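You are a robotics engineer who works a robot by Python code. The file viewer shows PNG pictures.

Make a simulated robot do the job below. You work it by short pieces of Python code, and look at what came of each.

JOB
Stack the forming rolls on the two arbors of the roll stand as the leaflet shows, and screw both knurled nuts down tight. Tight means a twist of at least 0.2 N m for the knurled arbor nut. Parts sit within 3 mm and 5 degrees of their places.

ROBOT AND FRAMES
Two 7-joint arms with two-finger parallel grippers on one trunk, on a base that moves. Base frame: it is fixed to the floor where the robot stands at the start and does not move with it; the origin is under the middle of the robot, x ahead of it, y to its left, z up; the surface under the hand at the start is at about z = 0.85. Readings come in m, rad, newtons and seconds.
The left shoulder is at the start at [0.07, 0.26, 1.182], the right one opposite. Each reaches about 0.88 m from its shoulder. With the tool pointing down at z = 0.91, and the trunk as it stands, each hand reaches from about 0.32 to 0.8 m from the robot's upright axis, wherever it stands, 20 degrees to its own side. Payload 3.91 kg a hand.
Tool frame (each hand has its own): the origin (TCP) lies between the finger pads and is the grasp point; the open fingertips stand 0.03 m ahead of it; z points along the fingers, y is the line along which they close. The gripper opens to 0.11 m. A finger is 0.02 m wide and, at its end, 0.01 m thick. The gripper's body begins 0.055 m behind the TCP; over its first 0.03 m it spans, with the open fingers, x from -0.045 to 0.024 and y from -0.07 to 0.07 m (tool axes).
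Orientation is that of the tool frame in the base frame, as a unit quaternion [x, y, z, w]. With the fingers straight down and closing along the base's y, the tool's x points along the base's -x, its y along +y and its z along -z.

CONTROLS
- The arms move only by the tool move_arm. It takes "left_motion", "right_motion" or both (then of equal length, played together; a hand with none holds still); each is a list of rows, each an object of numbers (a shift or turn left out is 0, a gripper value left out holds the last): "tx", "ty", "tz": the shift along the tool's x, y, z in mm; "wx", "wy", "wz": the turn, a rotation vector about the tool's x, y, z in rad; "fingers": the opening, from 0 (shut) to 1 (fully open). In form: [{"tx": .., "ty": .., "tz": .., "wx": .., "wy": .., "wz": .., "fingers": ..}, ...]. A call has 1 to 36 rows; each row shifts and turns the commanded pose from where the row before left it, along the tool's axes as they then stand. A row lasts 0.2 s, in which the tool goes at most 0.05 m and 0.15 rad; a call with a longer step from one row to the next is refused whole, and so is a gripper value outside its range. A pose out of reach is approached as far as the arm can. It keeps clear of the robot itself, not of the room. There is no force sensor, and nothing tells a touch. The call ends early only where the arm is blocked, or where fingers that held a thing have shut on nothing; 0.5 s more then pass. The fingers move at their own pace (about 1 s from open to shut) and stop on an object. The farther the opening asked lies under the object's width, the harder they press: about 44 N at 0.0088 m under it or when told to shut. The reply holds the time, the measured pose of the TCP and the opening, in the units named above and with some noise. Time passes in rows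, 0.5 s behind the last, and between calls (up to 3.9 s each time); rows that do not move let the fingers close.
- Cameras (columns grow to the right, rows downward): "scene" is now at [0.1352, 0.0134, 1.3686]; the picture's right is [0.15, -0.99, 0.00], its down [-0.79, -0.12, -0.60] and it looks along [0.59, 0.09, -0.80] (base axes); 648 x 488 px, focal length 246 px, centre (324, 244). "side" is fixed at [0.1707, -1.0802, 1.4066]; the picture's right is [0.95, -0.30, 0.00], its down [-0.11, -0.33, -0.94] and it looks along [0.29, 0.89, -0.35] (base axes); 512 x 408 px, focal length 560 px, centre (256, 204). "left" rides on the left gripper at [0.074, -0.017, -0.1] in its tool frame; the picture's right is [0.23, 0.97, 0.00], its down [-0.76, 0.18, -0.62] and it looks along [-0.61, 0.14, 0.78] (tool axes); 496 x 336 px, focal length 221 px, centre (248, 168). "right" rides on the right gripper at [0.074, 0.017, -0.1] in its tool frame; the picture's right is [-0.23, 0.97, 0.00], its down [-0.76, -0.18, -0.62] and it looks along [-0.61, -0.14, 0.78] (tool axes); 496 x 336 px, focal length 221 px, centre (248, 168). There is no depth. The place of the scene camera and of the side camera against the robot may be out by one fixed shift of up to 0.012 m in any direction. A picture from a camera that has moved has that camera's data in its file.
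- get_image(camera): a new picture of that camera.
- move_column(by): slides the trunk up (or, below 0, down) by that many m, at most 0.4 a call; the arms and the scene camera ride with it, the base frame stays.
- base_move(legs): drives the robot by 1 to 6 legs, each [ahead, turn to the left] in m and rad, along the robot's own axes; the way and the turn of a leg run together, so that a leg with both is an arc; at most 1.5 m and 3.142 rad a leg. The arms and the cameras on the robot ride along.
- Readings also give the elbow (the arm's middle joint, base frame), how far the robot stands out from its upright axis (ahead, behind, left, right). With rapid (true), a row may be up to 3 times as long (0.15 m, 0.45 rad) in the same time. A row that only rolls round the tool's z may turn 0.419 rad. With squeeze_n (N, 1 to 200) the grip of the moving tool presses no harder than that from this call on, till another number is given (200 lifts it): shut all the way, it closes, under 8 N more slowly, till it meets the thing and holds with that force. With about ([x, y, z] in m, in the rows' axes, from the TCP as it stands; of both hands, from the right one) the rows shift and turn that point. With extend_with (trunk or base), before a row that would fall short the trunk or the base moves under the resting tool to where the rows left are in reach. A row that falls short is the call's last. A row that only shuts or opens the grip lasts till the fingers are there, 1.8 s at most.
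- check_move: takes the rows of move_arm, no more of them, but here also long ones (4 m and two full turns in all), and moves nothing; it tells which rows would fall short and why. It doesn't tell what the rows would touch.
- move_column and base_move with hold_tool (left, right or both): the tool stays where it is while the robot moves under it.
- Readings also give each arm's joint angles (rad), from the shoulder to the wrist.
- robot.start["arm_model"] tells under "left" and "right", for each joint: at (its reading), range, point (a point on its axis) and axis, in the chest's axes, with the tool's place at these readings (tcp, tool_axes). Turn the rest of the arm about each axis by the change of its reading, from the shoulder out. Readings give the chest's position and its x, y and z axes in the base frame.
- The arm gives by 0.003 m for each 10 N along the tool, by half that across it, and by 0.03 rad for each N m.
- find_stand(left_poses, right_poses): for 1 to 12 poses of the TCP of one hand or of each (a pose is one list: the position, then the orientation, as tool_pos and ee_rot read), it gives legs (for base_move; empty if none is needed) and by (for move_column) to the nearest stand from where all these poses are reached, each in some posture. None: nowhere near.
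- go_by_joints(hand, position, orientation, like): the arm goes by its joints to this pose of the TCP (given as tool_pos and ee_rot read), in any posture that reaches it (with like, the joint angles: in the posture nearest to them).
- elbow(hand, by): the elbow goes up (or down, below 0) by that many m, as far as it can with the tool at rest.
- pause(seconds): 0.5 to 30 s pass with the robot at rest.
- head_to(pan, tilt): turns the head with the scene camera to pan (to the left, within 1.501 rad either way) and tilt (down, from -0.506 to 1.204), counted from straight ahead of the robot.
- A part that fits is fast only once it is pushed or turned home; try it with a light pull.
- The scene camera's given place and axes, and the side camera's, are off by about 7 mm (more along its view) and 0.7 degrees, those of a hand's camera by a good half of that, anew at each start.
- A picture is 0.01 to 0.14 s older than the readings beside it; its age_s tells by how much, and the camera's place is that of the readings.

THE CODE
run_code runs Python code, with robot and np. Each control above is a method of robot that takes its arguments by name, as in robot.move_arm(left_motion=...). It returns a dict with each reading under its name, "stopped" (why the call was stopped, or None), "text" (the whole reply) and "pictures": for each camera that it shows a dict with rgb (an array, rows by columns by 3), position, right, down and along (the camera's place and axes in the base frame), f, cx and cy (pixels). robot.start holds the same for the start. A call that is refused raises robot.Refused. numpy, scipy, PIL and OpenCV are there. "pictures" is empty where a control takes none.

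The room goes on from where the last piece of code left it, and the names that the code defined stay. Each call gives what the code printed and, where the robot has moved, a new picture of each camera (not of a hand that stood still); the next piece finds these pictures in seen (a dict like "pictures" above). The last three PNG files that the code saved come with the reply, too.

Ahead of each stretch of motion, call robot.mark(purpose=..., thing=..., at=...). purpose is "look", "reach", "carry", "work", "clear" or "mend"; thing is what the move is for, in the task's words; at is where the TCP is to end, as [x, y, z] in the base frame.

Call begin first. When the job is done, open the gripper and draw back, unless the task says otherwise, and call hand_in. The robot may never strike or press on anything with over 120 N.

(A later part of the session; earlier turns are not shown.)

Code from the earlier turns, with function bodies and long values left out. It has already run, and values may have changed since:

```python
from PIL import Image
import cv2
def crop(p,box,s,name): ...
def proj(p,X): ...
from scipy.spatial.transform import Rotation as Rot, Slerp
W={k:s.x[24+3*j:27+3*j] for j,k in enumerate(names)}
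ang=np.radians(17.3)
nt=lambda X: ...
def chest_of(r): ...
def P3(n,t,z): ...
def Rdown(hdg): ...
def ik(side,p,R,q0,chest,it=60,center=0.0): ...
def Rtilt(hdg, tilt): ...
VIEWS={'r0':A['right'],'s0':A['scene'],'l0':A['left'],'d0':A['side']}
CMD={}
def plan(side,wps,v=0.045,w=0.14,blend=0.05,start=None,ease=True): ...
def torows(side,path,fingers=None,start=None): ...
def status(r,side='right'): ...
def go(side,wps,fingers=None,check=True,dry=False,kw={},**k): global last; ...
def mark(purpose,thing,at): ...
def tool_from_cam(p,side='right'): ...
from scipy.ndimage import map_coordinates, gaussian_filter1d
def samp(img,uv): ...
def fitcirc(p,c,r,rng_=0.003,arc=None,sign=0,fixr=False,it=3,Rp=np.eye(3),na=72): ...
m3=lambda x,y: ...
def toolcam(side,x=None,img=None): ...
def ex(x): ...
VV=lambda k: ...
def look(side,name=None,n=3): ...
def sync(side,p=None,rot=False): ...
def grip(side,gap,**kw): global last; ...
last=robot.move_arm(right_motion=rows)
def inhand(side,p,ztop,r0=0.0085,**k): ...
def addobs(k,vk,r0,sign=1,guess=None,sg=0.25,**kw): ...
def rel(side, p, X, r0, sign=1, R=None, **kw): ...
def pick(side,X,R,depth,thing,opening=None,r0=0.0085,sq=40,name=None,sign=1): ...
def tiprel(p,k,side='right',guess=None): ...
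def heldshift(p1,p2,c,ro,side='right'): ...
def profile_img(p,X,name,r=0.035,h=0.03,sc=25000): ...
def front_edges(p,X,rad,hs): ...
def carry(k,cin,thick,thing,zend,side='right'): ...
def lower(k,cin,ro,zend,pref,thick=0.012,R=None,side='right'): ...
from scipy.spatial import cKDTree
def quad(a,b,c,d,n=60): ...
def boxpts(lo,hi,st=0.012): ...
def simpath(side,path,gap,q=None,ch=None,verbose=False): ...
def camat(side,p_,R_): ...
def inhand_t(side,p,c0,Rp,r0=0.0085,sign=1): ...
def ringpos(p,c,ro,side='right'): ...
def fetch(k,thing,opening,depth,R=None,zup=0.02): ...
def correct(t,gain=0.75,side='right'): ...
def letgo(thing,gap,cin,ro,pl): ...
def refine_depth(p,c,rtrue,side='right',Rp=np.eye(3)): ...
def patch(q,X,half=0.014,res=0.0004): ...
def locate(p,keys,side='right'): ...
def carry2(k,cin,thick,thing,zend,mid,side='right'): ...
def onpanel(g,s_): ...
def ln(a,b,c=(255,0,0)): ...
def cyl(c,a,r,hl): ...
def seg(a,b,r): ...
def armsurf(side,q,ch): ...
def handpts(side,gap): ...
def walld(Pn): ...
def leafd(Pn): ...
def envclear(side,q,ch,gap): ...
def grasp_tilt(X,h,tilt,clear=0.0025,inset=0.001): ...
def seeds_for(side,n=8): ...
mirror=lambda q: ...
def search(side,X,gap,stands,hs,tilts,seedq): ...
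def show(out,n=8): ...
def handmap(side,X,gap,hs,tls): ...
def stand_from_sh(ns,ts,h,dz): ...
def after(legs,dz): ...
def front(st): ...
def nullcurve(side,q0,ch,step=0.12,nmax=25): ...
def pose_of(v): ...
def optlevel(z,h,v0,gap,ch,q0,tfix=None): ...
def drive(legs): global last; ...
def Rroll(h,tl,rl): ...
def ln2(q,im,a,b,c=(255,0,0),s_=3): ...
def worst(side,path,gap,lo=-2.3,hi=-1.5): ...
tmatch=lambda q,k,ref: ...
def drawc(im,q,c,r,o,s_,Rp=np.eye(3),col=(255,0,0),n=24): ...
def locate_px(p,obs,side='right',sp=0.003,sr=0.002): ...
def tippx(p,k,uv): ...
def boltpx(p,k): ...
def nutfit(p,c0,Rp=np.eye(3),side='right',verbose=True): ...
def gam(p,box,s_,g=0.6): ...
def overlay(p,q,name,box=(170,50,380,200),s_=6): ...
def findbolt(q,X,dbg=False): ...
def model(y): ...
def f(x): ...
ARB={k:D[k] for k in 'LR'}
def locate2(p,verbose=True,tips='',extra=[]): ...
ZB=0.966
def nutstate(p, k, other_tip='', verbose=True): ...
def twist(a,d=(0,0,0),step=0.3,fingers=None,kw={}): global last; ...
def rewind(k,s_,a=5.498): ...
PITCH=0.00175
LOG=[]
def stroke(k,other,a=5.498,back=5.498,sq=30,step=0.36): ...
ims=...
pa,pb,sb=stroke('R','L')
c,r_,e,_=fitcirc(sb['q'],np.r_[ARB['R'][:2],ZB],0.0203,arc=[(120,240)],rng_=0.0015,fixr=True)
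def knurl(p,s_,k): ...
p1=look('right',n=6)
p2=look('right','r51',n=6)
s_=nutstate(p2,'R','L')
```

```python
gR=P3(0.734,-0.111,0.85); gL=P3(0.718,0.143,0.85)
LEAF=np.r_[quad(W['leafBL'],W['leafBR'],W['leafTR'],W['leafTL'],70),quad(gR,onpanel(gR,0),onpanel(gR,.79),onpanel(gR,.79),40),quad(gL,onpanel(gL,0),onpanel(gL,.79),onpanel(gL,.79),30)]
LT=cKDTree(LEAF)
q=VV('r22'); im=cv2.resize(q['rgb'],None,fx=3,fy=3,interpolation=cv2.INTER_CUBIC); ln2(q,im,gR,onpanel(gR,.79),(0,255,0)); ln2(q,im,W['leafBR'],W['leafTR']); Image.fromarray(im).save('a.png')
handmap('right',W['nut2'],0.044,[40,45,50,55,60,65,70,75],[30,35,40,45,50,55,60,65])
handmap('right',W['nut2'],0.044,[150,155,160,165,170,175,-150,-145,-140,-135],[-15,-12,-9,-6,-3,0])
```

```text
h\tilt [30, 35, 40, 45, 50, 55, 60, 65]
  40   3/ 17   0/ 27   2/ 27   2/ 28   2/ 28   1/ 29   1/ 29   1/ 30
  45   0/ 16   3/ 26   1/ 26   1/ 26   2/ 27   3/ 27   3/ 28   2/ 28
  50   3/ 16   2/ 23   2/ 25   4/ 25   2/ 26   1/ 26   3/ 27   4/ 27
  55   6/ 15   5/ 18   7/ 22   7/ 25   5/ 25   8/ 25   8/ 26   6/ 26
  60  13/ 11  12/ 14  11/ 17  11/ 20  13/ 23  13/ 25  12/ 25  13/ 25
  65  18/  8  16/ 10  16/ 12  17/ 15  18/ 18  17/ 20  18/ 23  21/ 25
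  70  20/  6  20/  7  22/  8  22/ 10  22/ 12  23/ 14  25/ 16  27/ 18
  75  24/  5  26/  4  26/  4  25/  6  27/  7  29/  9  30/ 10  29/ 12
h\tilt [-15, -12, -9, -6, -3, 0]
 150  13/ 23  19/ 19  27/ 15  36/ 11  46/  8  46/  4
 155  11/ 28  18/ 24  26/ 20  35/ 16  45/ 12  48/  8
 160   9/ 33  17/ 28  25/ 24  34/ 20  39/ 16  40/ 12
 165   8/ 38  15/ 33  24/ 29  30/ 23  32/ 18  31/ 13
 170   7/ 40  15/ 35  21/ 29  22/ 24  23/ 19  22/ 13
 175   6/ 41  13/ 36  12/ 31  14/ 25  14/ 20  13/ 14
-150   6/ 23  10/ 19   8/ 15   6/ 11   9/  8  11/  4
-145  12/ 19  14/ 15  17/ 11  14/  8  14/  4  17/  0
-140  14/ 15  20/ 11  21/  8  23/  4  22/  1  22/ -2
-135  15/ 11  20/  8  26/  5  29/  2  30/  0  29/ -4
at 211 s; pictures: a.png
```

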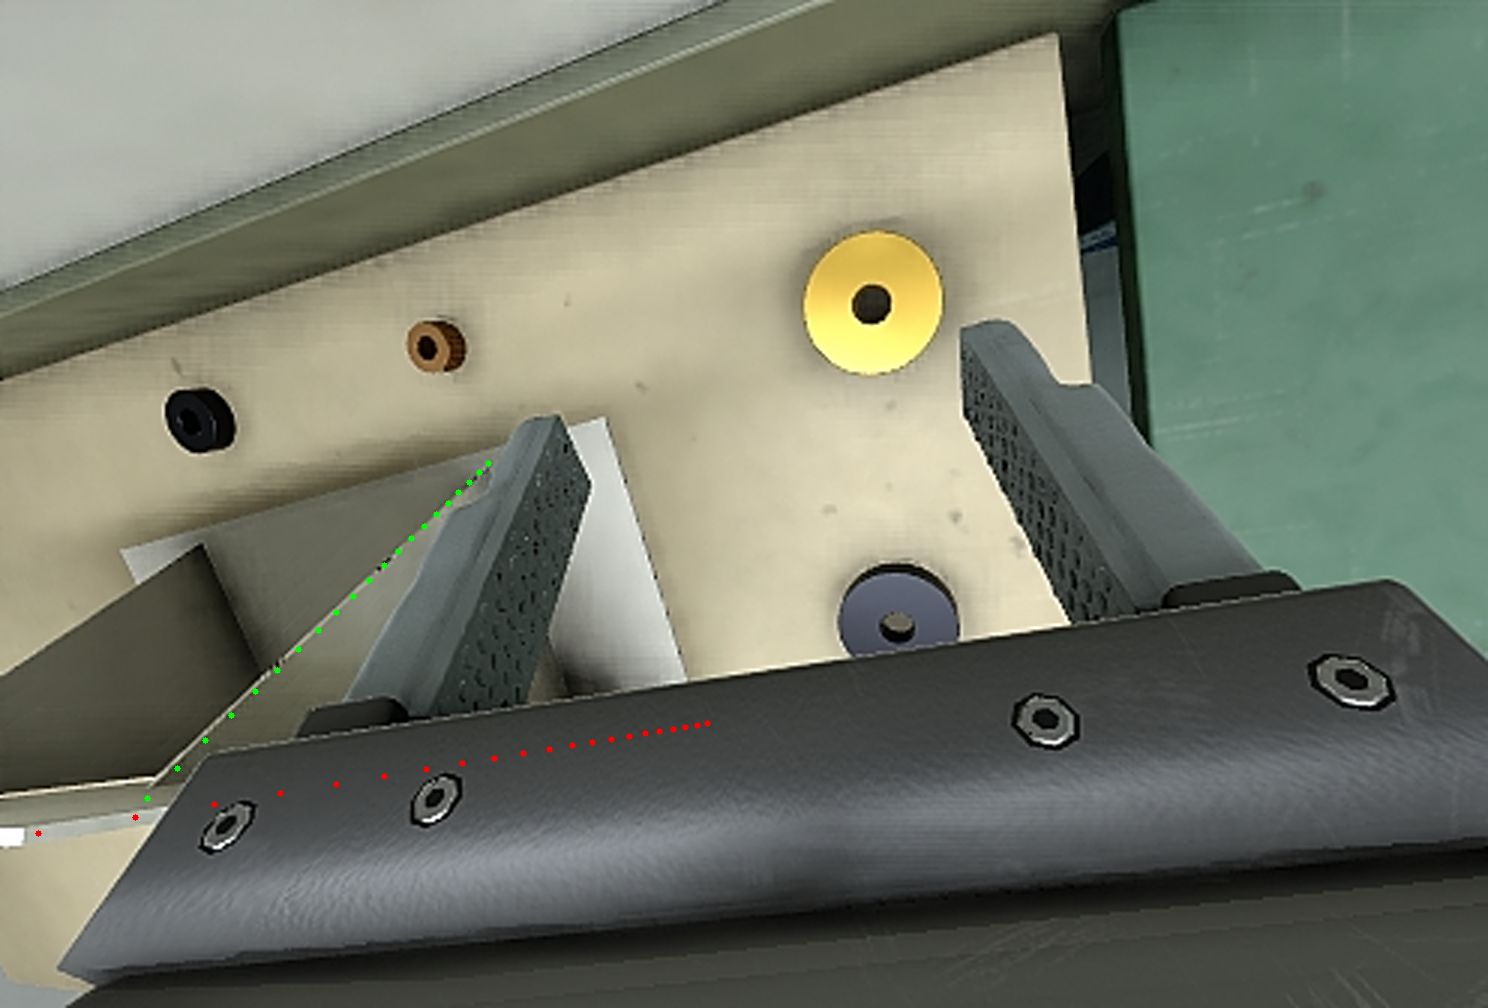

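```python
correct(s_['t'],1.0)
gN,RN=grasp_tilt(W['nut2'],-195,-6,clear=0.0028); print(nt(gN),RN.T@(W['nut2']-gN))
over2=[(CMD['right'][0]+[0,0,0.03],CMD['right'][1],0.025),(P3(0.52,0.085,1.12),Rroll(-98,0,3)),(P3(0.665,0.035,1.185),Rroll(-90,0,6)),(P3(0.765,0.02,1.175),Rroll(-90,0,7),0.035),(P3(0.780,0.015,1.10),Rroll(-90,0,2),0.028)]
down2=[(P3(0.783,0.015,1.05),Rdown(-90),0.028),(P3(0.781,0.015,0.955),Rdown(-90),0.028),(P3(0.779,0.015,0.925),Rtilt(-105,-1),0.02),(P3(0.782,0.012,0.905),Rtilt(-130,-2),0.02),(P3(0.795,-0.012,0.903),Rtilt(-160,-3),0.02),(P3(0.801,-0.06,0.903),Rtilt(-183,-4),0.02),(gN+P3(0.001,0,0.019),Rtilt(-195,-5),0.018)]
fin2=[(gN,RN,0.012)]
q_=simpath('right',plan('right',over2+down2+fin2),0.044,verbose=True); worst('right',plan('right',over2+down2+fin2),0.044)
w2=over2+down2+fin2
print(robot.check_move(right_motion=torows('right',[(a[0],a[1]) for a in w2]))['text'])
```

```text
[ 0.7994 -0.1063  0.8837] [-0.0005  0.      0.0208]
0 [0.431 0.116 1.009] [ 1.5  -0.02 -2.06  2.19 -1.2  -0.34  2.91] [0.08  0.08  0.371 0.191 0.129 0.274]
1 [0.436 0.114 1.028] [ 1.55 -0.01 -2.04  2.23 -1.2  -0.3   2.92] [0.08  0.08  0.366 0.187 0.147 0.292]
2 [0.455 0.107 1.055] [ 1.63  0.03 -2.02  2.28 -1.2  -0.24  2.86] [0.08  0.08  0.348 0.176 0.175 0.32 ]
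3 [0.485 0.097 1.085] [ 1.73  0.11 -2.    2.3  -1.18 -0.17  2.73] [0.08  0.08  0.321 0.165 0.204 0.349]
4 [0.517 0.086 1.113] [ 1.81  0.21 -2.    2.3  -1.17 -0.1   2.57] [0.08  0.08  0.291 0.159 0.231 0.376]
5 [0.553 0.074 1.134] [ 1.87  0.3  -2.    2.27 -1.18 -0.04  2.4 ] [0.08  0.08  0.257 0.155 0.252 0.397]
6 [0.591 0.06  1.152] [ 1.91  0.39 -2.01  2.21 -1.18  0.02  2.22] [0.062 0.08  0.221 0.155 0.269 0.414]
7 [0.63  0.047 1.169] [ 1.95  0.46 -2.02  2.13 -1.2   0.07  2.03] [0.04  0.08  0.184 0.158 0.286 0.43 ]
8 [0.667 0.037 1.18 ] [ 1.97  0.5  -2.04  2.03 -1.21  0.1   1.87] [0.04  0.08  0.148 0.16  0.296 0.44 ]
9 [0.702 0.03  1.181] [ 1.97  0.52 -2.06  1.91 -1.21  0.12  1.73] [0.038 0.08  0.114 0.147 0.298 0.442]
10 [0.735 0.024 1.178] [ 1.95  0.53 -2.07  1.79 -1.21  0.13  1.6 ] [0.035 0.08  0.081 0.115 0.294 0.438]
11 [0.759 0.021 1.166] [ 1.91  0.53 -2.08  1.68 -1.2   0.14  1.51] [0.043 0.08  0.056 0.09  0.283 0.427]
12 [0.771 0.018 1.145] [ 1.85  0.52 -2.08  1.6  -1.19  0.15  1.44] [0.048 0.08  0.043 0.074 0.262 0.406]
13 [0.776 0.016 1.118] [ 1.79  0.52 -2.07  1.53 -1.17  0.15  1.39] [0.045 0.08  0.036 0.061 0.236 0.381]
14 [0.78  0.015 1.091] [ 1.72  0.51 -2.06  1.46 -1.16  0.15  1.34] [0.036 0.08  0.031 0.051 0.21  0.354]
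15 [0.782 0.015 1.063] [ 1.66  0.49 -2.05  1.4  -1.15  0.14  1.3 ] [0.023 0.08  0.028 0.044 0.183 0.328]
16 [0.783 0.015 1.036] [ 1.59  0.48 -2.04  1.34 -1.13  0.12  1.26] [0.023 0.065 0.027 0.041 0.156 0.301]
17 [0.782 0.015 1.008] [ 1.53  0.47 -2.02  1.29 -1.11  0.09  1.23] [0.026 0.053 0.027 0.04  0.128 0.273]
18 [0.782 0.015 0.981] [ 1.46  0.46 -2.    1.23 -1.09  0.06  1.19] [0.027 0.052 0.027 0.04  0.101 0.246]
19 [0.781 0.015 0.957] [ 1.4   0.45 -1.97  1.17 -1.08  0.04  1.19] [0.037 0.042 0.027 0.04  0.077 0.222]
20 [0.78  0.015 0.938] [ 1.35  0.44 -1.93  1.12 -1.07  0.01  1.25] [0.042 0.033 0.025 0.039 0.058 0.203]
21 [0.78  0.015 0.926] [ 1.3   0.44 -1.87  1.09 -1.08 -0.02  1.34] [0.037 0.031 0.023 0.037 0.046 0.19 ]
22 [0.78  0.014 0.918] [ 1.27  0.44 -1.83  1.06 -1.08 -0.06  1.44] [0.032 0.03  0.022 0.036 0.037 0.182]
23 [0.781 0.013 0.911] [ 1.24  0.44 -1.78  1.04 -1.09 -0.09  1.54] [0.027 0.029 0.021 0.034 0.031 0.175]
24 [0.783 0.011 0.907] [ 1.21  0.45 -1.73  1.02 -1.1  -0.11  1.65] [0.024 0.03  0.022 0.032 0.026 0.17 ]
25 [0.785 0.006 0.905] [ 1.19  0.46 -1.69  1.01 -1.11 -0.14  1.75] [0.022 0.032 0.023 0.029 0.024 0.168]
26 [ 0.789 -0.     0.904] [ 1.18  0.47 -1.65  1.   -1.12 -0.17  1.86] [0.021 0.034 0.024 0.026 0.023 0.167]
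27 [ 0.792 -0.007  0.903] [ 1.16  0.48 -1.61  0.99 -1.13 -0.2   1.96] [0.021 0.036 0.026 0.023 0.023 0.167]
28 [ 0.795 -0.017  0.903] [ 1.14  0.5  -1.56  0.99 -1.14 -0.23  2.07] [0.024 0.037 0.03  0.021 0.023 0.166]
29 [ 0.797 -0.031  0.903] [ 1.12  0.53 -1.52  1.   -1.16 -0.26  2.17] [0.027 0.036 0.03  0.019 0.022 0.166]
30 [ 0.799 -0.048  0.903] [ 1.1   0.56 -1.47  1.02 -1.17 -0.29  2.27] [0.031 0.036 0.03  0.018 0.022 0.165]
31 [ 0.801 -0.065  0.903] [ 1.08  0.59 -1.43  1.03 -1.18 -0.32  2.36] [0.031 0.035 0.029 0.017 0.022 0.165]
32 [ 0.801 -0.082  0.903] [ 1.05  0.63 -1.39  1.05 -1.19 -0.35  2.42] [0.032 0.033 0.028 0.018 0.022 0.165]
33 [ 0.8   -0.097  0.901] [ 1.03  0.66 -1.36  1.07 -1.19 -0.37  2.47] [0.033 0.032 0.028 0.02  0.02  0.163]
34 [ 0.8   -0.105  0.895] [ 1.    0.67 -1.33  1.06 -1.17 -0.39  2.47] [0.033 0.032 0.028 0.022 0.014 0.156]
35 [ 0.8   -0.106  0.887] [ 0.98  0.66 -1.31  1.05 -1.16 -0.41  2.45] [0.031 0.032 0.026 0.025 0.006 0.148]
36 [ 0.799 -0.106  0.884] [ 0.96  0.66 -1.29  1.04 -1.16 -0.42  2.44] [0.031 0.03  0.024 0.025 0.003 0.144]
min clear hand-leaf, arm-leaf, hand-wall, arm-wall, hand-table, arm-table [0.021 0.029 0.021 0.017 0.003 0.144]
worst over elbow [0.021 0.025 0.021 0.021 0.003 0.144] [26 36 23 31 36 36]
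every row is in reach
at 211 s; pictures: scene, side
```

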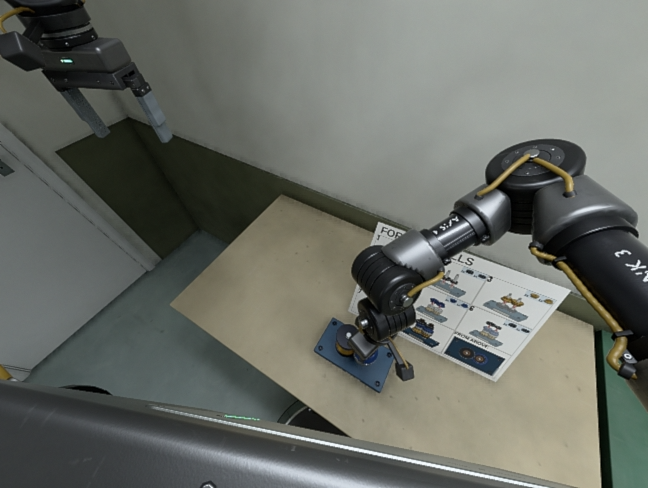

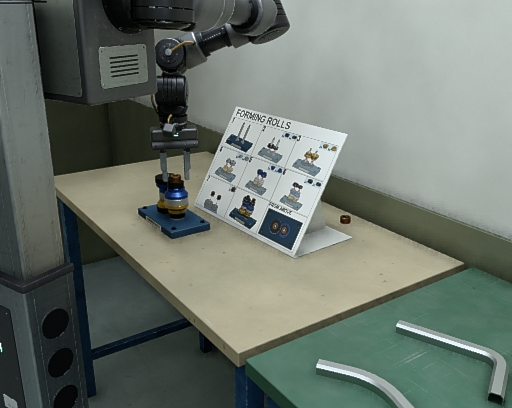

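```python
th='second knurled nut'
mark('reach',th,gN)
go('right',over2,fingers=0.046)
p=look('right','r52'); t,R=tool_from_cam(p); e=t-CMD['right'][0]; print(nt(e)*1000,Rot.from_matrix(CMD['right'][1].T@R).as_rotvec())
c_=envclear('right',np.array(last['right_joint angles']),chest_of(last),0.046); print(c_)
assert np.linalg.norm(e)<0.008 and c_[:4].min()>0.02
correct(t,0.8)
go('right',down2)
p=look('right','r53',4); print(envclear('right',np.array(last['right_joint angles']),chest_of(last),0.046))
X,c,r_,e=rel('right',p,W['nut2'],0.0067,rng_=0.004); print(nt(X),nt(c),r_,e)
Image.fromarray(gam(p,(190,80,320,190),7)).save('a.png')
```

```text
stopped None | nt [0.7797 0.0173 1.1018] cmd [0.78  0.015 1.1  ] gap 0.0454 q [ 1.79  0.49 -2.15  1.49 -1.1   0.2   1.39] chestz 1.4004
[-0.4019  2.1225  0.9517] [ 0.0016 -0.0019  0.0022]
[0.0435 0.08   0.0313 0.0537 0.2192 0.364 ]
stopped None | nt [ 0.8014 -0.1049  0.9047] cmd [ 0.8004 -0.1063  0.9027] gap 0.0454 q [ 1.22  0.67 -1.78  1.15 -1.02 -0.16  2.69] chestz 1.4005
[0.0329 0.0325 0.0267 0.0274 0.0227 0.1651]
[ 0.803  -0.1057  0.8617] [ 0.8039 -0.1068  0.863 ] 0.006589941721095189 0.1781043267592257
at 219 s; pictures: scene, right, side, a.png
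```

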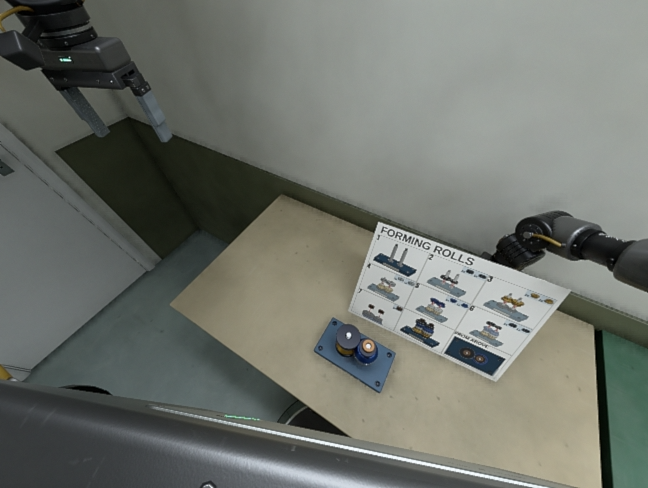

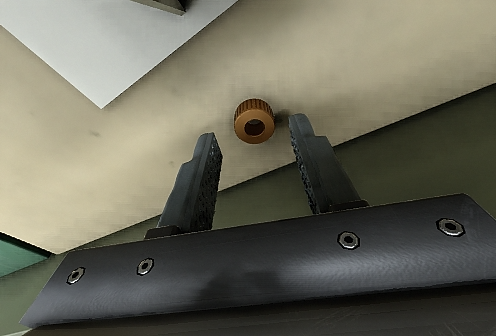

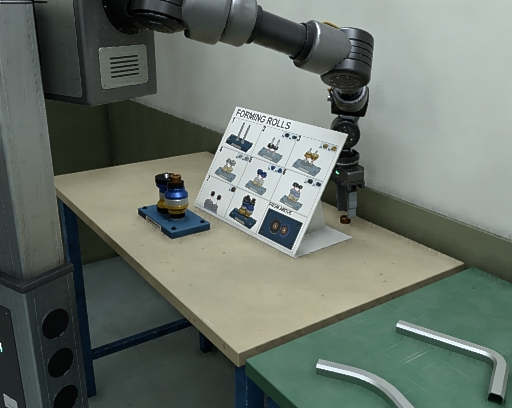

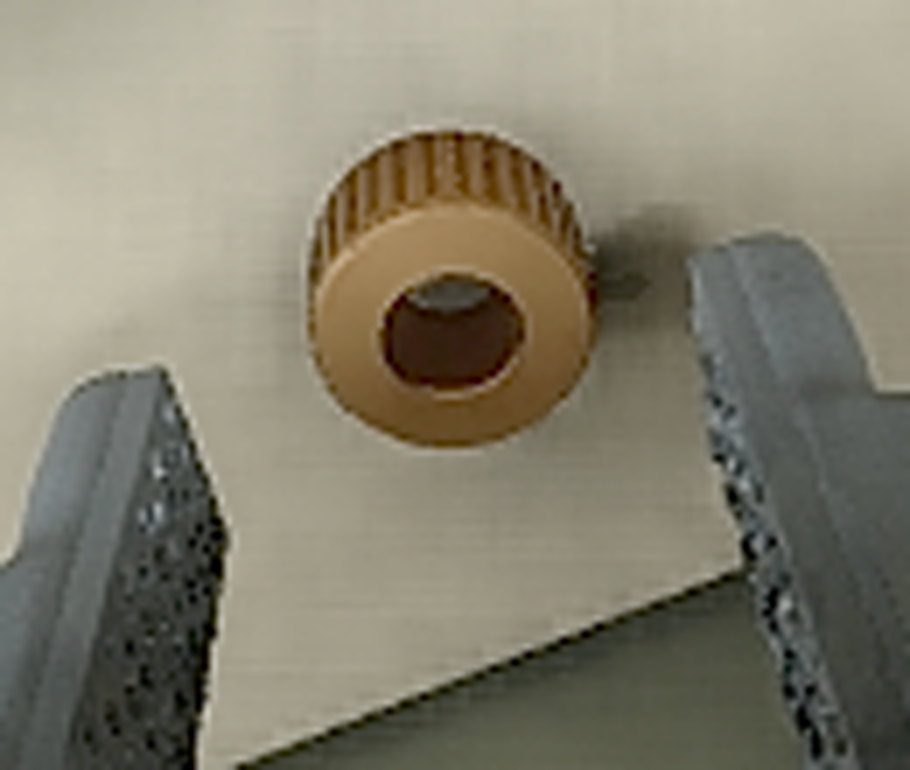

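```python
CMD['right'][0]=CMD['right'][0]-(X-c); W['nut2']=c
gN,RN=grasp_tilt(W['nut2'],-195,-5,clear=0.0028); c0=RN.T@(W['nut2']-gN); Rp=RN.T
simpath('right',plan('right',[(gN,RN,0.012)]),0.046)
go('right',[(gN,RN,0.012)])
p=look('right','r54',4); print('err',nt(tool_from_cam(p)[0]-gN)*1000,c0); c,rb,e=nutfit(p,c0,Rp)
if np.linalg.norm(c-c0)<0.003 and e<0.3:
    grip('right',0.0,squeeze_n=30)
    p=look('right','r55',4); cin,_,_=nutfit(p,c0,Rp); print(Rot.from_matrix(RN.T@tool_from_cam(p)[1]).as_rotvec())
Image.fromarray(gam(p,(205,100,305,180),8)).save('a.png')
```

```text
min clear hand-leaf, arm-leaf, hand-wall, arm-wall, hand-table, arm-table [0.032 0.032 0.021 0.023 0.003 0.145]
stopped None | nt [ 0.8009 -0.1054  0.8829] cmd [ 0.8017 -0.1062  0.8835] gap 0.0454 q [ 1.18  0.64 -1.79  1.08 -0.98 -0.14  2.66] chestz 1.4005
err [ 0.3746  0.5547 -0.8962] [-0.0005  0.      0.0207]
nut bore [-0.7453  0.1644 20.6836] 12.94 0.11 outer [-0.5283  0.0613 20.6646] 26.67 0.14
stopped None | nt [ 0.8014 -0.1053  0.8831] cmd [ 0.8017 -0.1062  0.8835] gap 0.0259 q [ 1.18  0.64 -1.79  1.07 -0.98 -0.14  2.66] chestz 1.4004
nut bore [-0.6113 -0.3172 20.6719] 13.08 0.14 outer [ 0.1705 -0.4254 20.6035] 25.61 0.18
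[-0.0002  0.0019  0.0023]
at 222 s; pictures: scene, right, side, a.png
```

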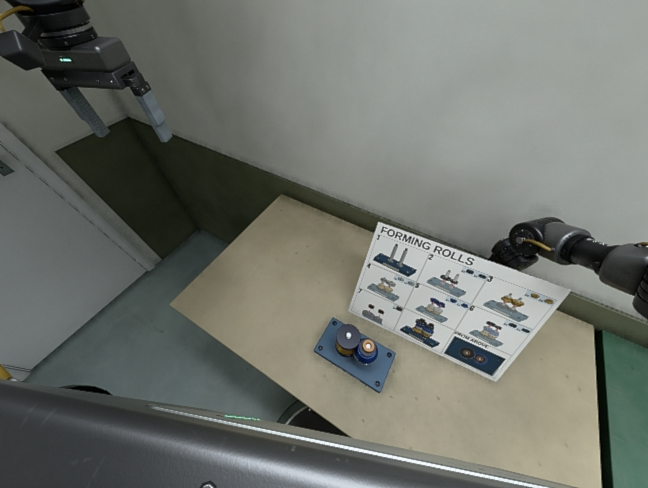

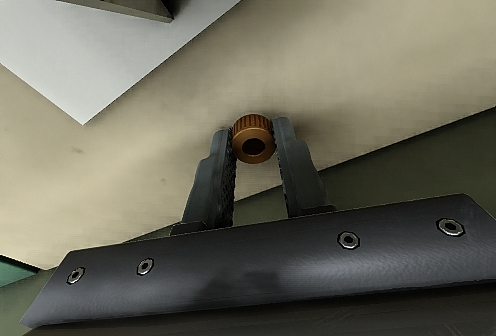

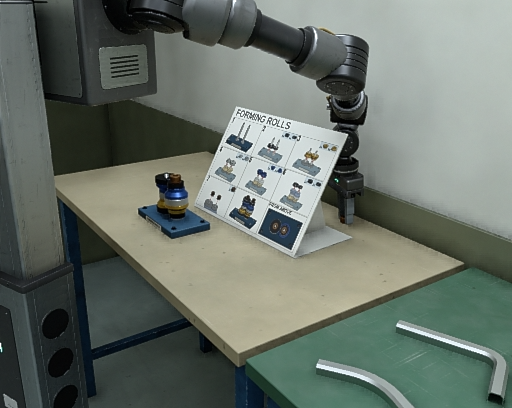

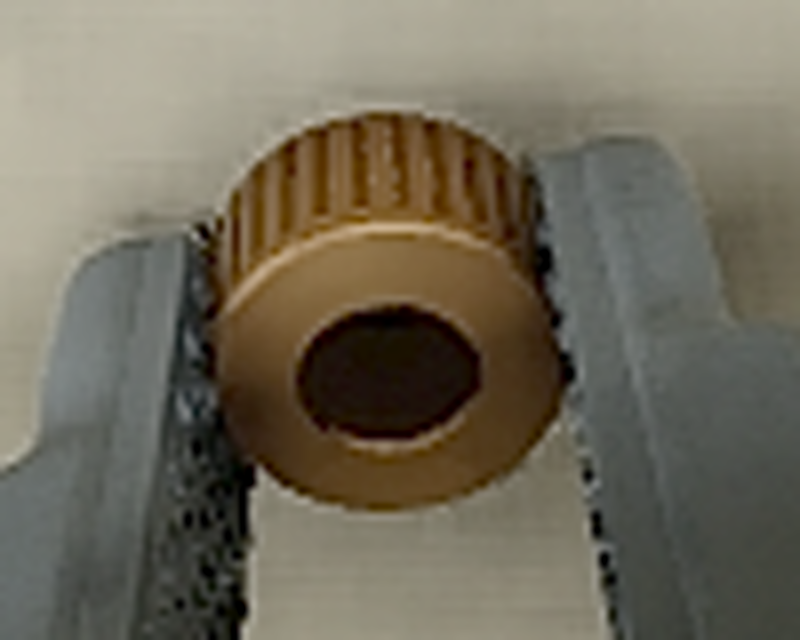

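```python
cin=np.array([-0.0001,-0.0001,0.0202]); NH=0.0148
for h in (180,190,200,210):
    print(h,ik('right',ARB['L']+[0,0,0.035],Rtilt(h,-5),[1.5,0.0,-2.07,2.1,-1.16,-0.3,-2.7],chest_of(last)))
HS=200; Rs=Rtilt(HS,-5); tgt=ARB['L']-Rs@cin+[0,0,NH]
out2=[(gN+P3(-0.001,0.004,0.015),RN,0.014),(P3(0.799,-0.06,0.90),Rtilt(-183,-4),0.02),(P3(0.795,-0.012,0.901),Rtilt(-160,-3),0.02),(P3(0.782,0.012,0.905),Rtilt(-130,-2),0.02),(P3(0.779,0.015,0.925),Rtilt(-105,-1),0.02),(P3(0.781,0.015,0.955),Rdown(-90),0.028),(P3(0.783,0.015,1.05),Rdown(-90),0.03),(P3(0.781,0.015,1.10),Rroll(-90,0,2),0.03),(P3(0.767,0.02,1.18),Rroll(-90,0,7),0.035),(P3(0.675,0.045,1.185),Rroll(-82,0,5)),(P3(0.60,0.08,1.15),Rdown(-65))]
A1=plan('right',out2); A2=plan('right',[(np.r_[tgt[:2],tgt[2]+0.025]+P3(0.008,-0.004,0),Rdown(HS))],w=0.33,start=A1[-1]); A3=plan('right',[(tgt+[0,0,0.006],Rs,0.012)],start=A2[-1])
w_=worst('right',A1+A2+A3,0.026); assert w_[:4].min()>0.015
rows1=torows('right',A1); rows2=torows('right',A2+A3,start=A1[-1]); print(len(rows1),len(rows2))
coarse=[(a[0],a[1]) for a in out2]+A2[2::3]+A3[-1:]+[(ARB['L']-Rtilt(h,-5)@cin+[0,0,NH-0.003],Rtilt(h,-5)) for h in range(HS-40,HS-321,-40)]
c_=robot.check_move(right_motion=torows('right',coarse[:-4]))['text']; print(c_)
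assert 'every row' in c_
mark('carry',th,tgt)
last=robot.move_arm(right_motion=rows1); CMD['right']=list(A1[-1]); status(last); assert not last['stopped'] and last['right_finger_gap']>0.023
last=robot.move_arm(right_motion=rows2); CMD['right']=list(A3[-1]); status(last); print([l for l in last['text'].split('\n') if 'allow' in l])
p=look('right','r56',4); nutfit(p,cin,Rp); t,R,q=locate2(p)
def overlay(p,q,name,box=(170,50,380,200),s_=6):
    im=gam(p,box,s_)
    for k in 'LR': drawc(im,q,ARB[k],0.0051,box[:2],s_)
    drawc(im,q,np.r_[ARB['R'][:2],0.9814],0.0133,box[:2],s_,col=(0,255,255))
    drawc(im,q,np.r_[ARB['R'][:2],ZB],0.0203,box[:2],s_,col=(0,255,0));drawc(im,q,np.r_[ARB['L'][:2],ZB],0.0296,box[:2],s_,col=(0,255,0))
    Image.fromarray(im).save(name)
print('nut bottom minus tip',nt(t+R@cin-[0,0,NH]-ARB['L'])*1000); overlay(p,q,'a.png',(110,0,370,210),5)
```

```text
180 [ 1.5136 -0.1747 -2.0293  2.0453 -1.2676 -0.2973 -2.127 ]
190 [ 1.519  -0.1701 -2.0368  2.0565 -1.2505 -0.3124 -2.2991]
200 [ 1.5235 -0.1638 -2.0438  2.066  -1.2317 -0.3258 -2.4759]
210 [ 1.5278 -0.1559 -2.0501  2.0744 -1.2116 -0.337  -2.6559]
Traceback (most recent call last):
  File "code84", line 8, in <module>
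    w_=worst('right',A1+A2+A3,0.026); assert w_[:4].min()>0.015
  File "code56", line 5, in worst
    q=ik(side,p_,R_,q,ch); o.append(np.min([envclear(side,qq,ch,gap) for k,qq in nullcurve(side,q,ch,0.3,6) if lo<qq[2]<hi or k==0],0))
                                                                                 ~~~~~~~~~^^^^^^^^^^^^^^^^^
  File "code51", line 3, in nullcurve
    p_,R,_,_=fk(side,q0,ch); lim=np.array(AM[side]['range']); res_={0:np.array(q0)}
             ~~^^^^^^^^^^^^
  File "code7", line 8, in fk
    Ri=Rot.from_rotvec(a*(q[i]-m['at'][i])).as_matrix()
                          ~^^^
TypeError: 'NoneType' object is not subscriptable
at 222 s; pictures: none, as the robot has not moved
```

```python
HS=215; Rs=Rtilt(HS,-5); tgt=ARB['L']-Rs@cin+[0,0,NH]
A1=plan('right',out2); A2=plan('right',[(np.r_[tgt[:2],tgt[2]+0.025]+P3(0.008,-0.004,0),Rdown(HS))],w=0.33,start=A1[-1])
print([round(float(np.degrees(np.arctan2(R_[1,0],R_[0,0])-ang))) for _,R_ in A2])
pe=np.r_[tgt[:2],tgt[2]+0.025]+P3(0.008,-0.004,0); pm=(pe+A1[-1][0])/2
A2=plan('right',[(pm,Rdown(75)),(pe,Rdown(HS))],w=0.33,start=A1[-1]); A3=plan('right',[(tgt+[0,0,0.006],Rs,0.012)],start=A2[-1])
print([round(float(np.degrees(np.arctan2(R_[1,0],R_[0,0])-ang))) for _,R_ in A2])
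q_=simpath('right',A1+A2+A3,0.026); print(q_)
w_=worst('right',A1+A2+A3,0.026)
rows1=torows('right',A1); rows2=torows('right',A2+A3,start=A1[-1]); print(len(rows1),len(rows2))
coarse=[(a[0],a[1]) for a in out2]+A2[2::3]+A3[-1:]+[(ARB['L']-Rtilt(h,-5)@cin+[0,0,NH-0.003],Rtilt(h,-5)) for h in np.linspace(HS,HS-315,9)]
print(robot.check_move(right_motion=torows('right',coarse[:-3]))['text'])
```

```text
[-69, -81, -97, -113, -129, -141, -145]
[-60, -46, -28, -9, 10, 28, 47, 66, 84, 103, 122, 140, 159, -182, -164, -150, -145]
min clear hand-leaf, arm-leaf, hand-wall, arm-wall, hand-table, arm-table [0.021 0.029 0.021 0.021 0.006 0.149]
[ 1.5785 -0.1732 -2.0848  2.0985 -1.1493 -0.3238 -2.7205]
worst over elbow [0.021 0.029 0.021 0.02  0.006 0.149] [ 8 12 11  7  0  0]
29 21
every row is in reach
at 222 s; pictures: scene, side
```

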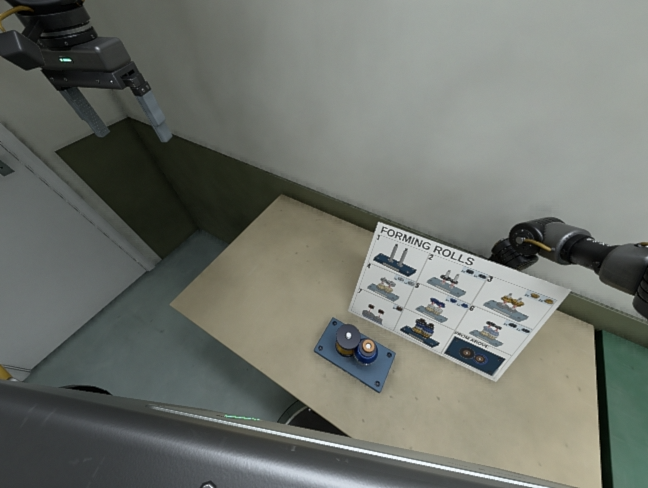

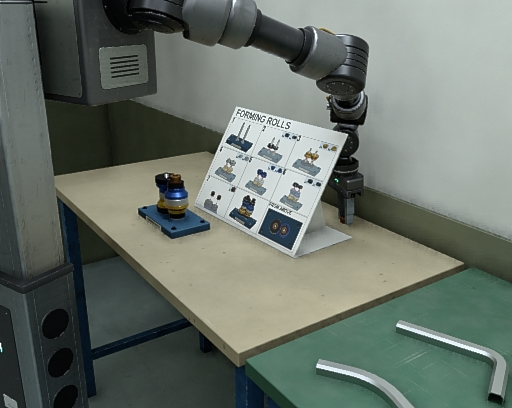

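```python
mark('carry',th,tgt)
last=robot.move_arm(right_motion=rows1); CMD['right']=list(A1[-1]); status(last); assert not last['stopped'] and last['right_finger_gap']>0.023
assert np.linalg.norm(np.array(last['right_tool_pos'])-CMD['right'][0])<0.01
last=robot.move_arm(right_motion=rows2); CMD['right']=list(A3[-1]); status(last); print([l for l in last['text'].split('\n') if 'allow' in l])
p=look('right','r56',4); nutfit(p,cin,Rp); t,R,q=locate2(p)
def overlay(p,q,name,box=(170,50,380,200),s_=6):
    im=gam(p,box,s_)
    for k in 'LR': drawc(im,q,ARB[k],0.0051,box[:2],s_)
    drawc(im,q,np.r_[ARB['R'][:2],0.9814],0.0133,box[:2],s_,col=(0,255,255))
    drawc(im,q,np.r_[ARB['R'][:2],ZB],0.0203,box[:2],s_,col=(0,255,0));drawc(im,q,np.r_[ARB['L'][:2],ZB],0.0296,box[:2],s_,col=(0,255,0))
    Image.fromarray(im).save(name)
print('nut bottom minus tip',nt(t+R@cin-[0,0,NH]-ARB['L'])*1000); overlay(p,q,'a.png',(110,0,370,210),5)
```

```text
stopped None | nt [0.5996 0.0811 1.149 ] cmd [0.6  0.08 1.15] gap 0.0259 q [ 1.89  0.37 -1.99  2.08 -1.17  0.11  1.62] chestz 1.4006
Traceback (most recent call last):
  File "code86", line 5, in <module>
    last=robot.move_arm(right_motion=rows2); CMD['right']=list(A3[-1]); status(last); print([l for l in last['text'].split('\n') if 'allow' in l])
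Refused: row 2 steps farther than a row can; nothing moved
at 228 s; pictures: scene, right, side
```

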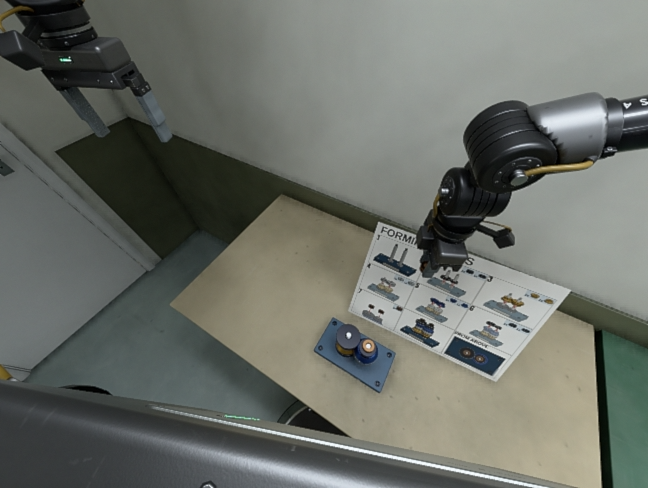

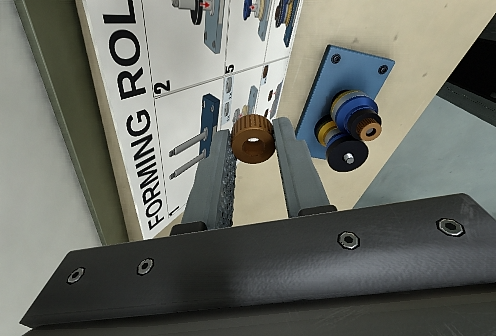

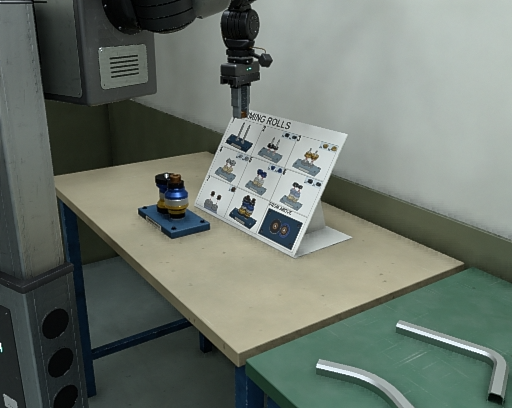

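```python
HS=205; Rs=Rtilt(HS,-5); tgt=ARB['L']-Rs@cin+[0,0,NH]; pe=tgt+[0,0,0.022]; pm=(pe+CMD['right'][0])/2
wps=[(pm,Rtilt(66,-2)),(pe,Rtilt(HS-8,-5)),(tgt+[0,0,0.006],Rs,0.01)]
simpath('right',plan('right',wps,w=0.147),0.026)
go('right',wps,w=0.147); print([l for l in last['text'].split('\n') if 'allow' in l])
p=look('right','r56',4); nutfit(p,cin,Rp); t,R,q=locate2(p)
def overlay(p,q,name,box=(170,50,380,200),s_=6):
    im=gam(p,box,s_)
    for k in 'LR': drawc(im,q,ARB[k],0.0051,box[:2],s_)
    drawc(im,q,np.r_[ARB['R'][:2],0.9814],0.0133,box[:2],s_,col=(0,255,255))
    drawc(im,q,np.r_[ARB['R'][:2],ZB],0.0203,box[:2],s_,col=(0,255,0));drawc(im,q,np.r_[ARB['L'][:2],ZB],0.0296,box[:2],s_,col=(0,255,0))
    Image.fromarray(im).save(name)
print('nut bottom minus tip',nt(t+R@cin-[0,0,NH]-ARB['L'])*1000); overlay(p,q,'a.png',(110,0,370,210),5)
```

```text
min clear hand-leaf, arm-leaf, hand-wall, arm-wall, hand-table, arm-table [0.061 0.08  0.202 0.154 0.136 0.278]
stopped None | nt [0.4286 0.1714 1.0134] cmd [0.4284 0.168  1.0164] gap 0.0259 q [ 1.59 -0.2  -2.11  2.08 -1.13 -0.31 -2.54] chestz 1.4006
["right joints allow a turn about the tool's z of: [5.585, -0.524]"]
nut bore [-0.696  -0.3664 20.2521] 13.4 0.13 outer [-1.2425 -0.0928 20.3   ] 28.5 0.22
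['NL', 'FR'] res [ 0.  -0.1  0.1  0.1 -0.3  0.6  0.  -0.   0.2 -0.1]
located [0.4261 0.1687 1.0138] minus cmd [-2.3  0.7 -2.6] minus reading [-1.2 -1.9 -0.4] rot [0.0017 0.0008 0.0041]
nut bottom minus tip [-2.2874  0.6292  3.3815]
at 235 s; pictures: scene, right, side, a.png
```

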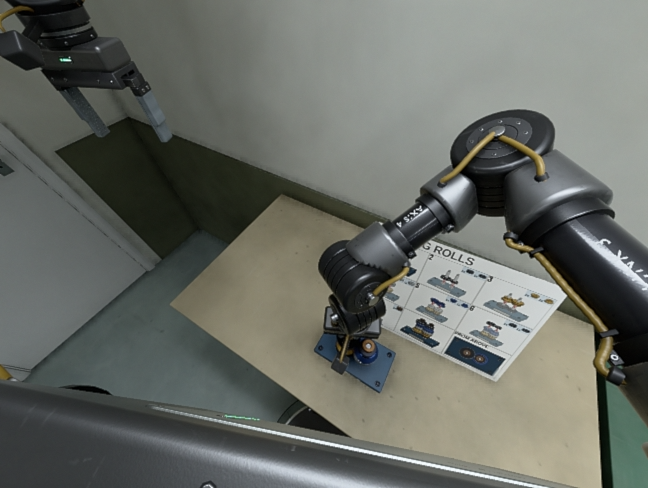

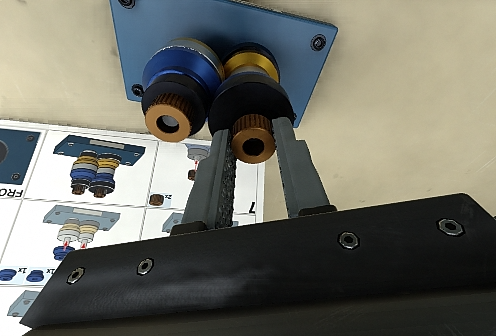

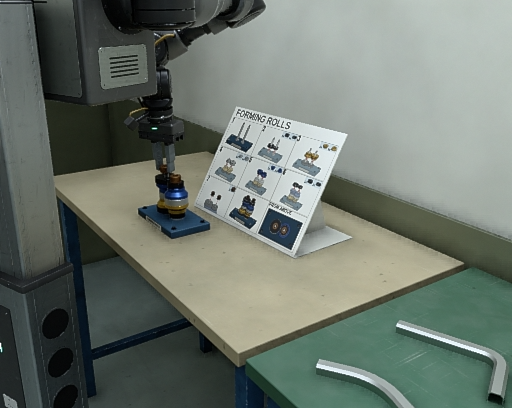

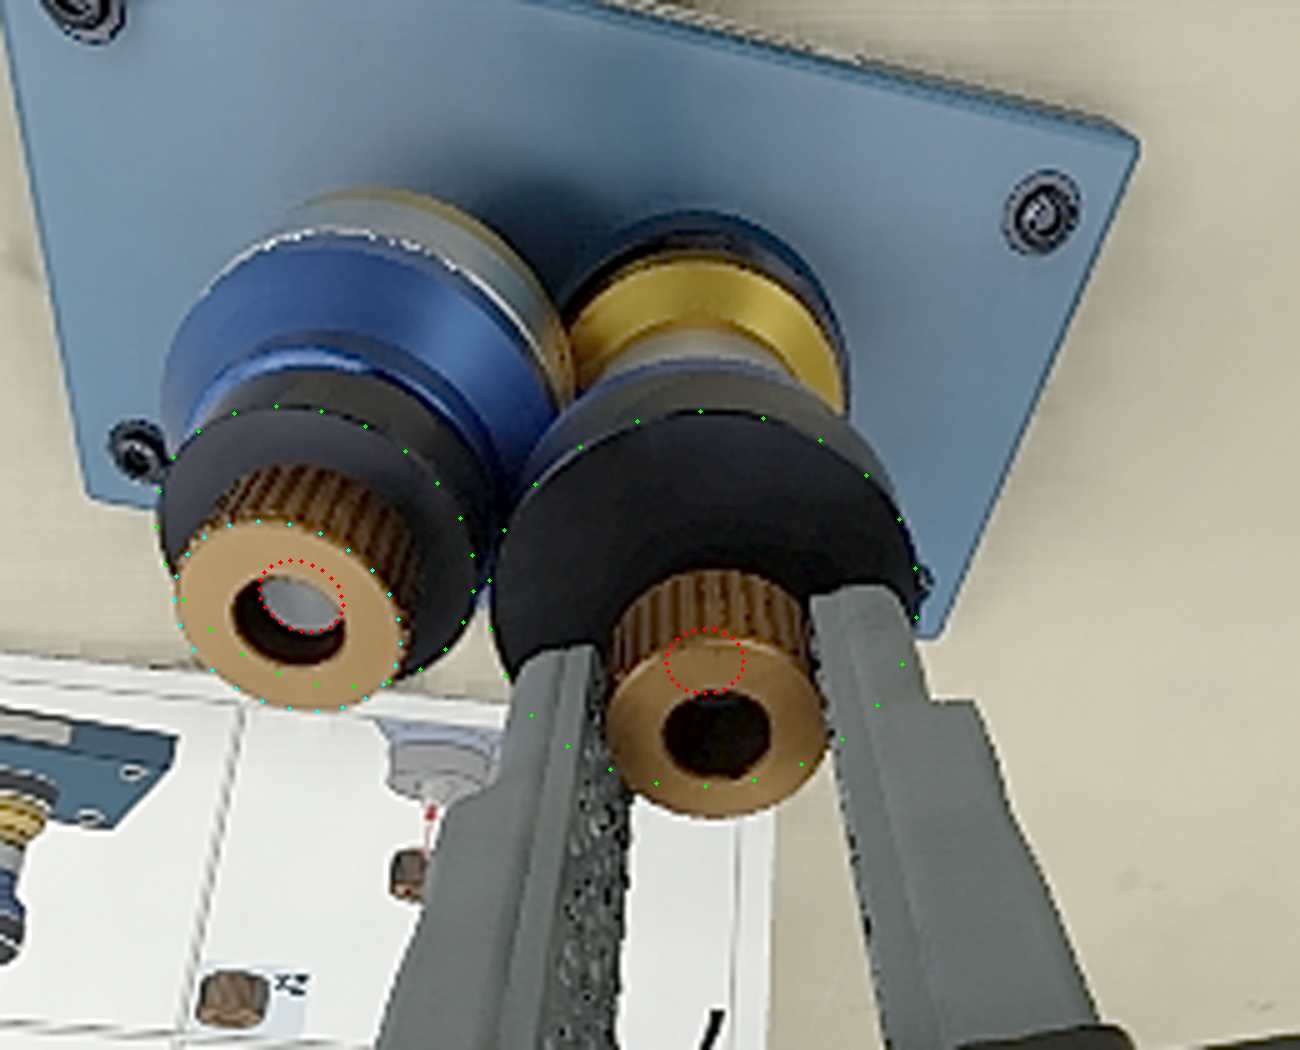

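```python
correct(t,0.85)
mark('carry',th,tgt-[0,0,0.002])
go('right',[(tgt+[0,0,0.0015],Rs,0.002)])
p=look('right','r57',4); t,R,q=locate2(p)
c,rb,e=nutfit(p,cin,Rp)
print('nut bottom minus tip',(nt(t+R@cin-[0,0,NH]-ARB['L'])*1000).round(1), 'by bore',(nt(t+R@c-[0,0,NH]-ARB['L'])*1000).round(1))
overlay(p,q,'a.png')
```

```text
stopped None | nt [0.4311 0.1698 1.0118] cmd [0.4284 0.168  1.0119] gap 0.0259 q [ 1.59 -0.19 -2.12  2.08 -1.12 -0.31 -2.55] chestz 1.4005
['NL', 'FR'] res [ 0.1 -0.1  0.   0.1 -1.1  1.   0.4  0.   0.3 -0. ]
located [0.4293 0.1671 1.0114] minus cmd [ 0.9 -1.  -0.5] minus reading [-2.1 -1.   0.2] rot [0.0014 0.0007 0.0035]
nut bore [-0.7583 -0.3907 20.2576] 13.34 0.14 outer [-1.5345 -0.315  20.3255] 29.02 0.23
nut bottom minus tip [ 0.9 -1.   1. ] by bore [ 1.7 -1.   1. ]
at 236 s; pictures: scene, right, side, a.png
```

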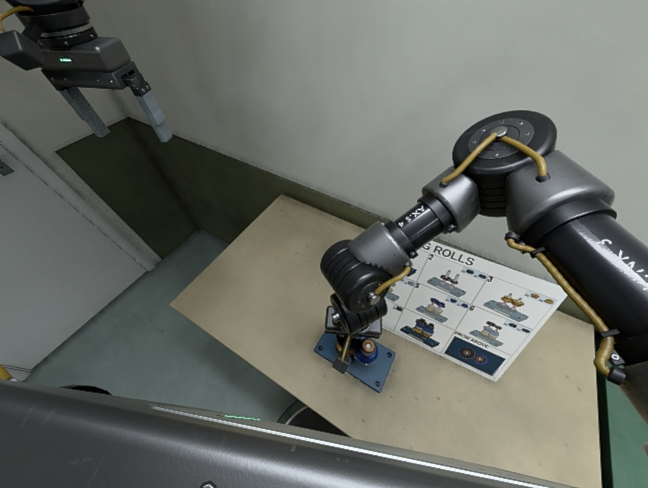

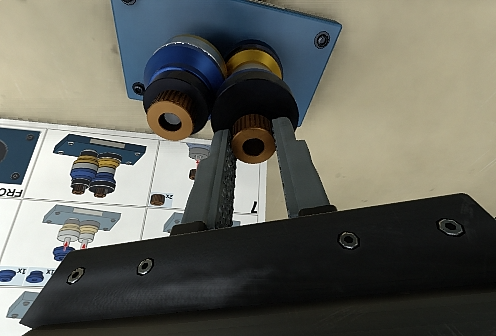

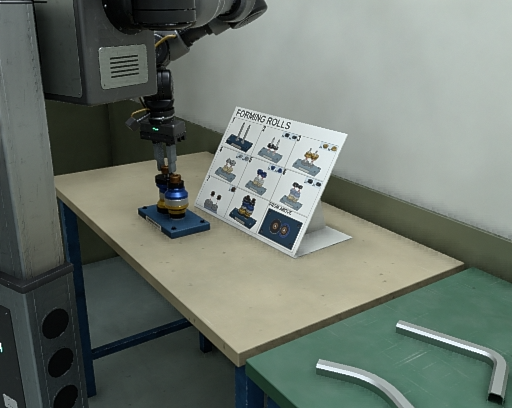

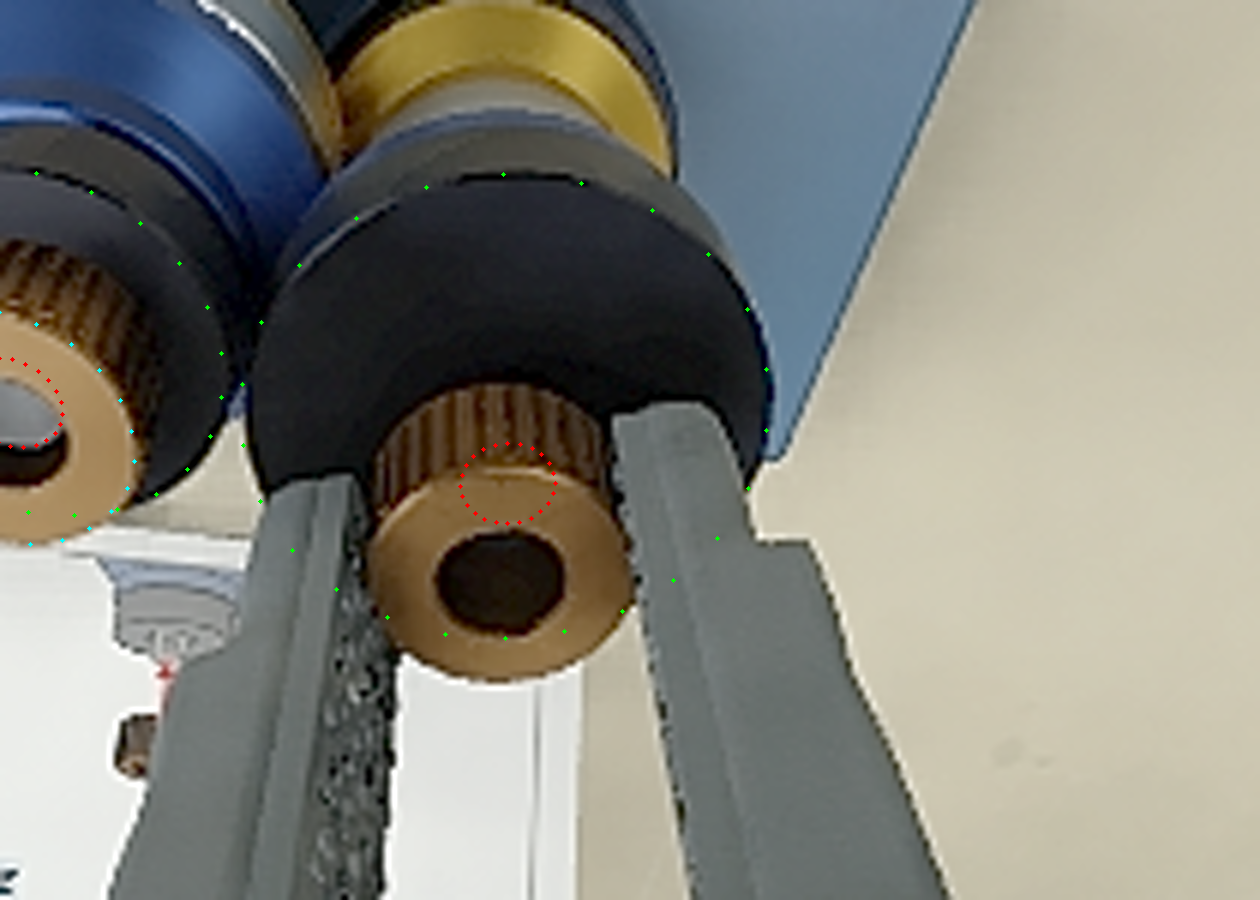

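```python
for name in ['r56','r57']:
    pp=VIEWS[name]; tt,RR,qq=locate2(pp,verbose=False)
    cR,r_,e,_=fitcirc(qq,np.r_[ARB['R'][:2],0.9814],0.0067,sign=1,rng_=0.002)
    cR,r_,e,_=fitcirc(qq,cR,r_,sign=1,rng_=0.001)
    print(name,'R nut bore minus arb',(nt(cR-ARB['R'])*1000).round(1),r_*2000,e)
    cL,r_,e,_=fitcirc(qq,np.r_[ARB['L'][:2],ZB],0.0296,sign=0,rng_=0.002,arc=[(-100,100)])
    print('  L roll minus arb',(nt(cL-ARB['L'])*1000).round(1),r_*2000,e)
    print('  tool',nt(tt), 'reading', nt(tool_from_cam(pp)[0]))
```

```text
r56 R nut bore minus arb [ 0.1 -0.1  5.9] 13.31502369649134 0.14240906569104247
  L roll minus arb [-1.5  0.1 -9.5] 59.95715610876746 0.6544046749871555
  tool [0.4261 0.1687 1.0138] reading [0.4272 0.1706 1.0141]
r57 R nut bore minus arb [-0.2  0.4  5.9] 13.160660527789148 0.15212788035774694
  L roll minus arb [-0.6  0.3 -9.5] 59.29325952983804 0.792344178155489
  tool [0.4293 0.1671 1.0114] reading [0.4313 0.1681 1.0112]
at 236 s; pictures: none, as the robot has not moved
```

```python
correct(t+P3(0.0005,-0.0003,0),0.75)
go('right',[(tgt+[0,0,0.001],Rs,0.001),(tgt+[0,0,-0.002],Rs,0.002)])
p=look('right','r58',4); t,R,q=locate2(p)
c,rb,e=nutfit(p,cin,Rp)
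print('nut bottom minus tip',(nt(t+R@cin-[0,0,NH]-ARB['L'])*1000).round(1), 'by bore',(nt(t+R@c-[0,0,NH]-ARB['L'])*1000).round(1))
cR,r_,e,_=fitcirc(q,np.r_[ARB['R'][:2],0.9814],0.0067,sign=1,rng_=0.002); cR,r_,e,_=fitcirc(q,cR,r_,sign=1,rng_=0.001); print('R nut bore minus arb',(nt(cR-ARB['R'])*1000).round(1),r_*2000,e)
overlay(p,q,'a.png')
```

```text
stopped None | nt [0.4291 0.1715 1.0091] cmd [0.4284 0.168  1.0084] gap 0.0259 q [ 1.58 -0.2  -2.12  2.07 -1.12 -0.31 -2.55] chestz 1.4006
['NL'] res [ 0.  -0.  -0.5 -0.1 -0.1  0.1  0.  -0. ]
located [0.4274 0.1684 1.011 ] minus cmd [-0.9  0.3  2.6] minus reading [-1.8 -3.  -0.5] rot [0.0009 0.0018 0.0035]
nut bore [-0.7034 -0.3728 20.2528] 13.42 0.14 outer [ 0.3341 -0.471  20.162 ] 25.7 0.17
nut bottom minus tip [-1.   0.3  0.6] by bore [-0.3  0.3  0.6]
R nut bore minus arb [ 0.8 -0.5  5.9] 13.376915625872071 0.0955520960806244
at 237 s; pictures: scene, side, a.png
```

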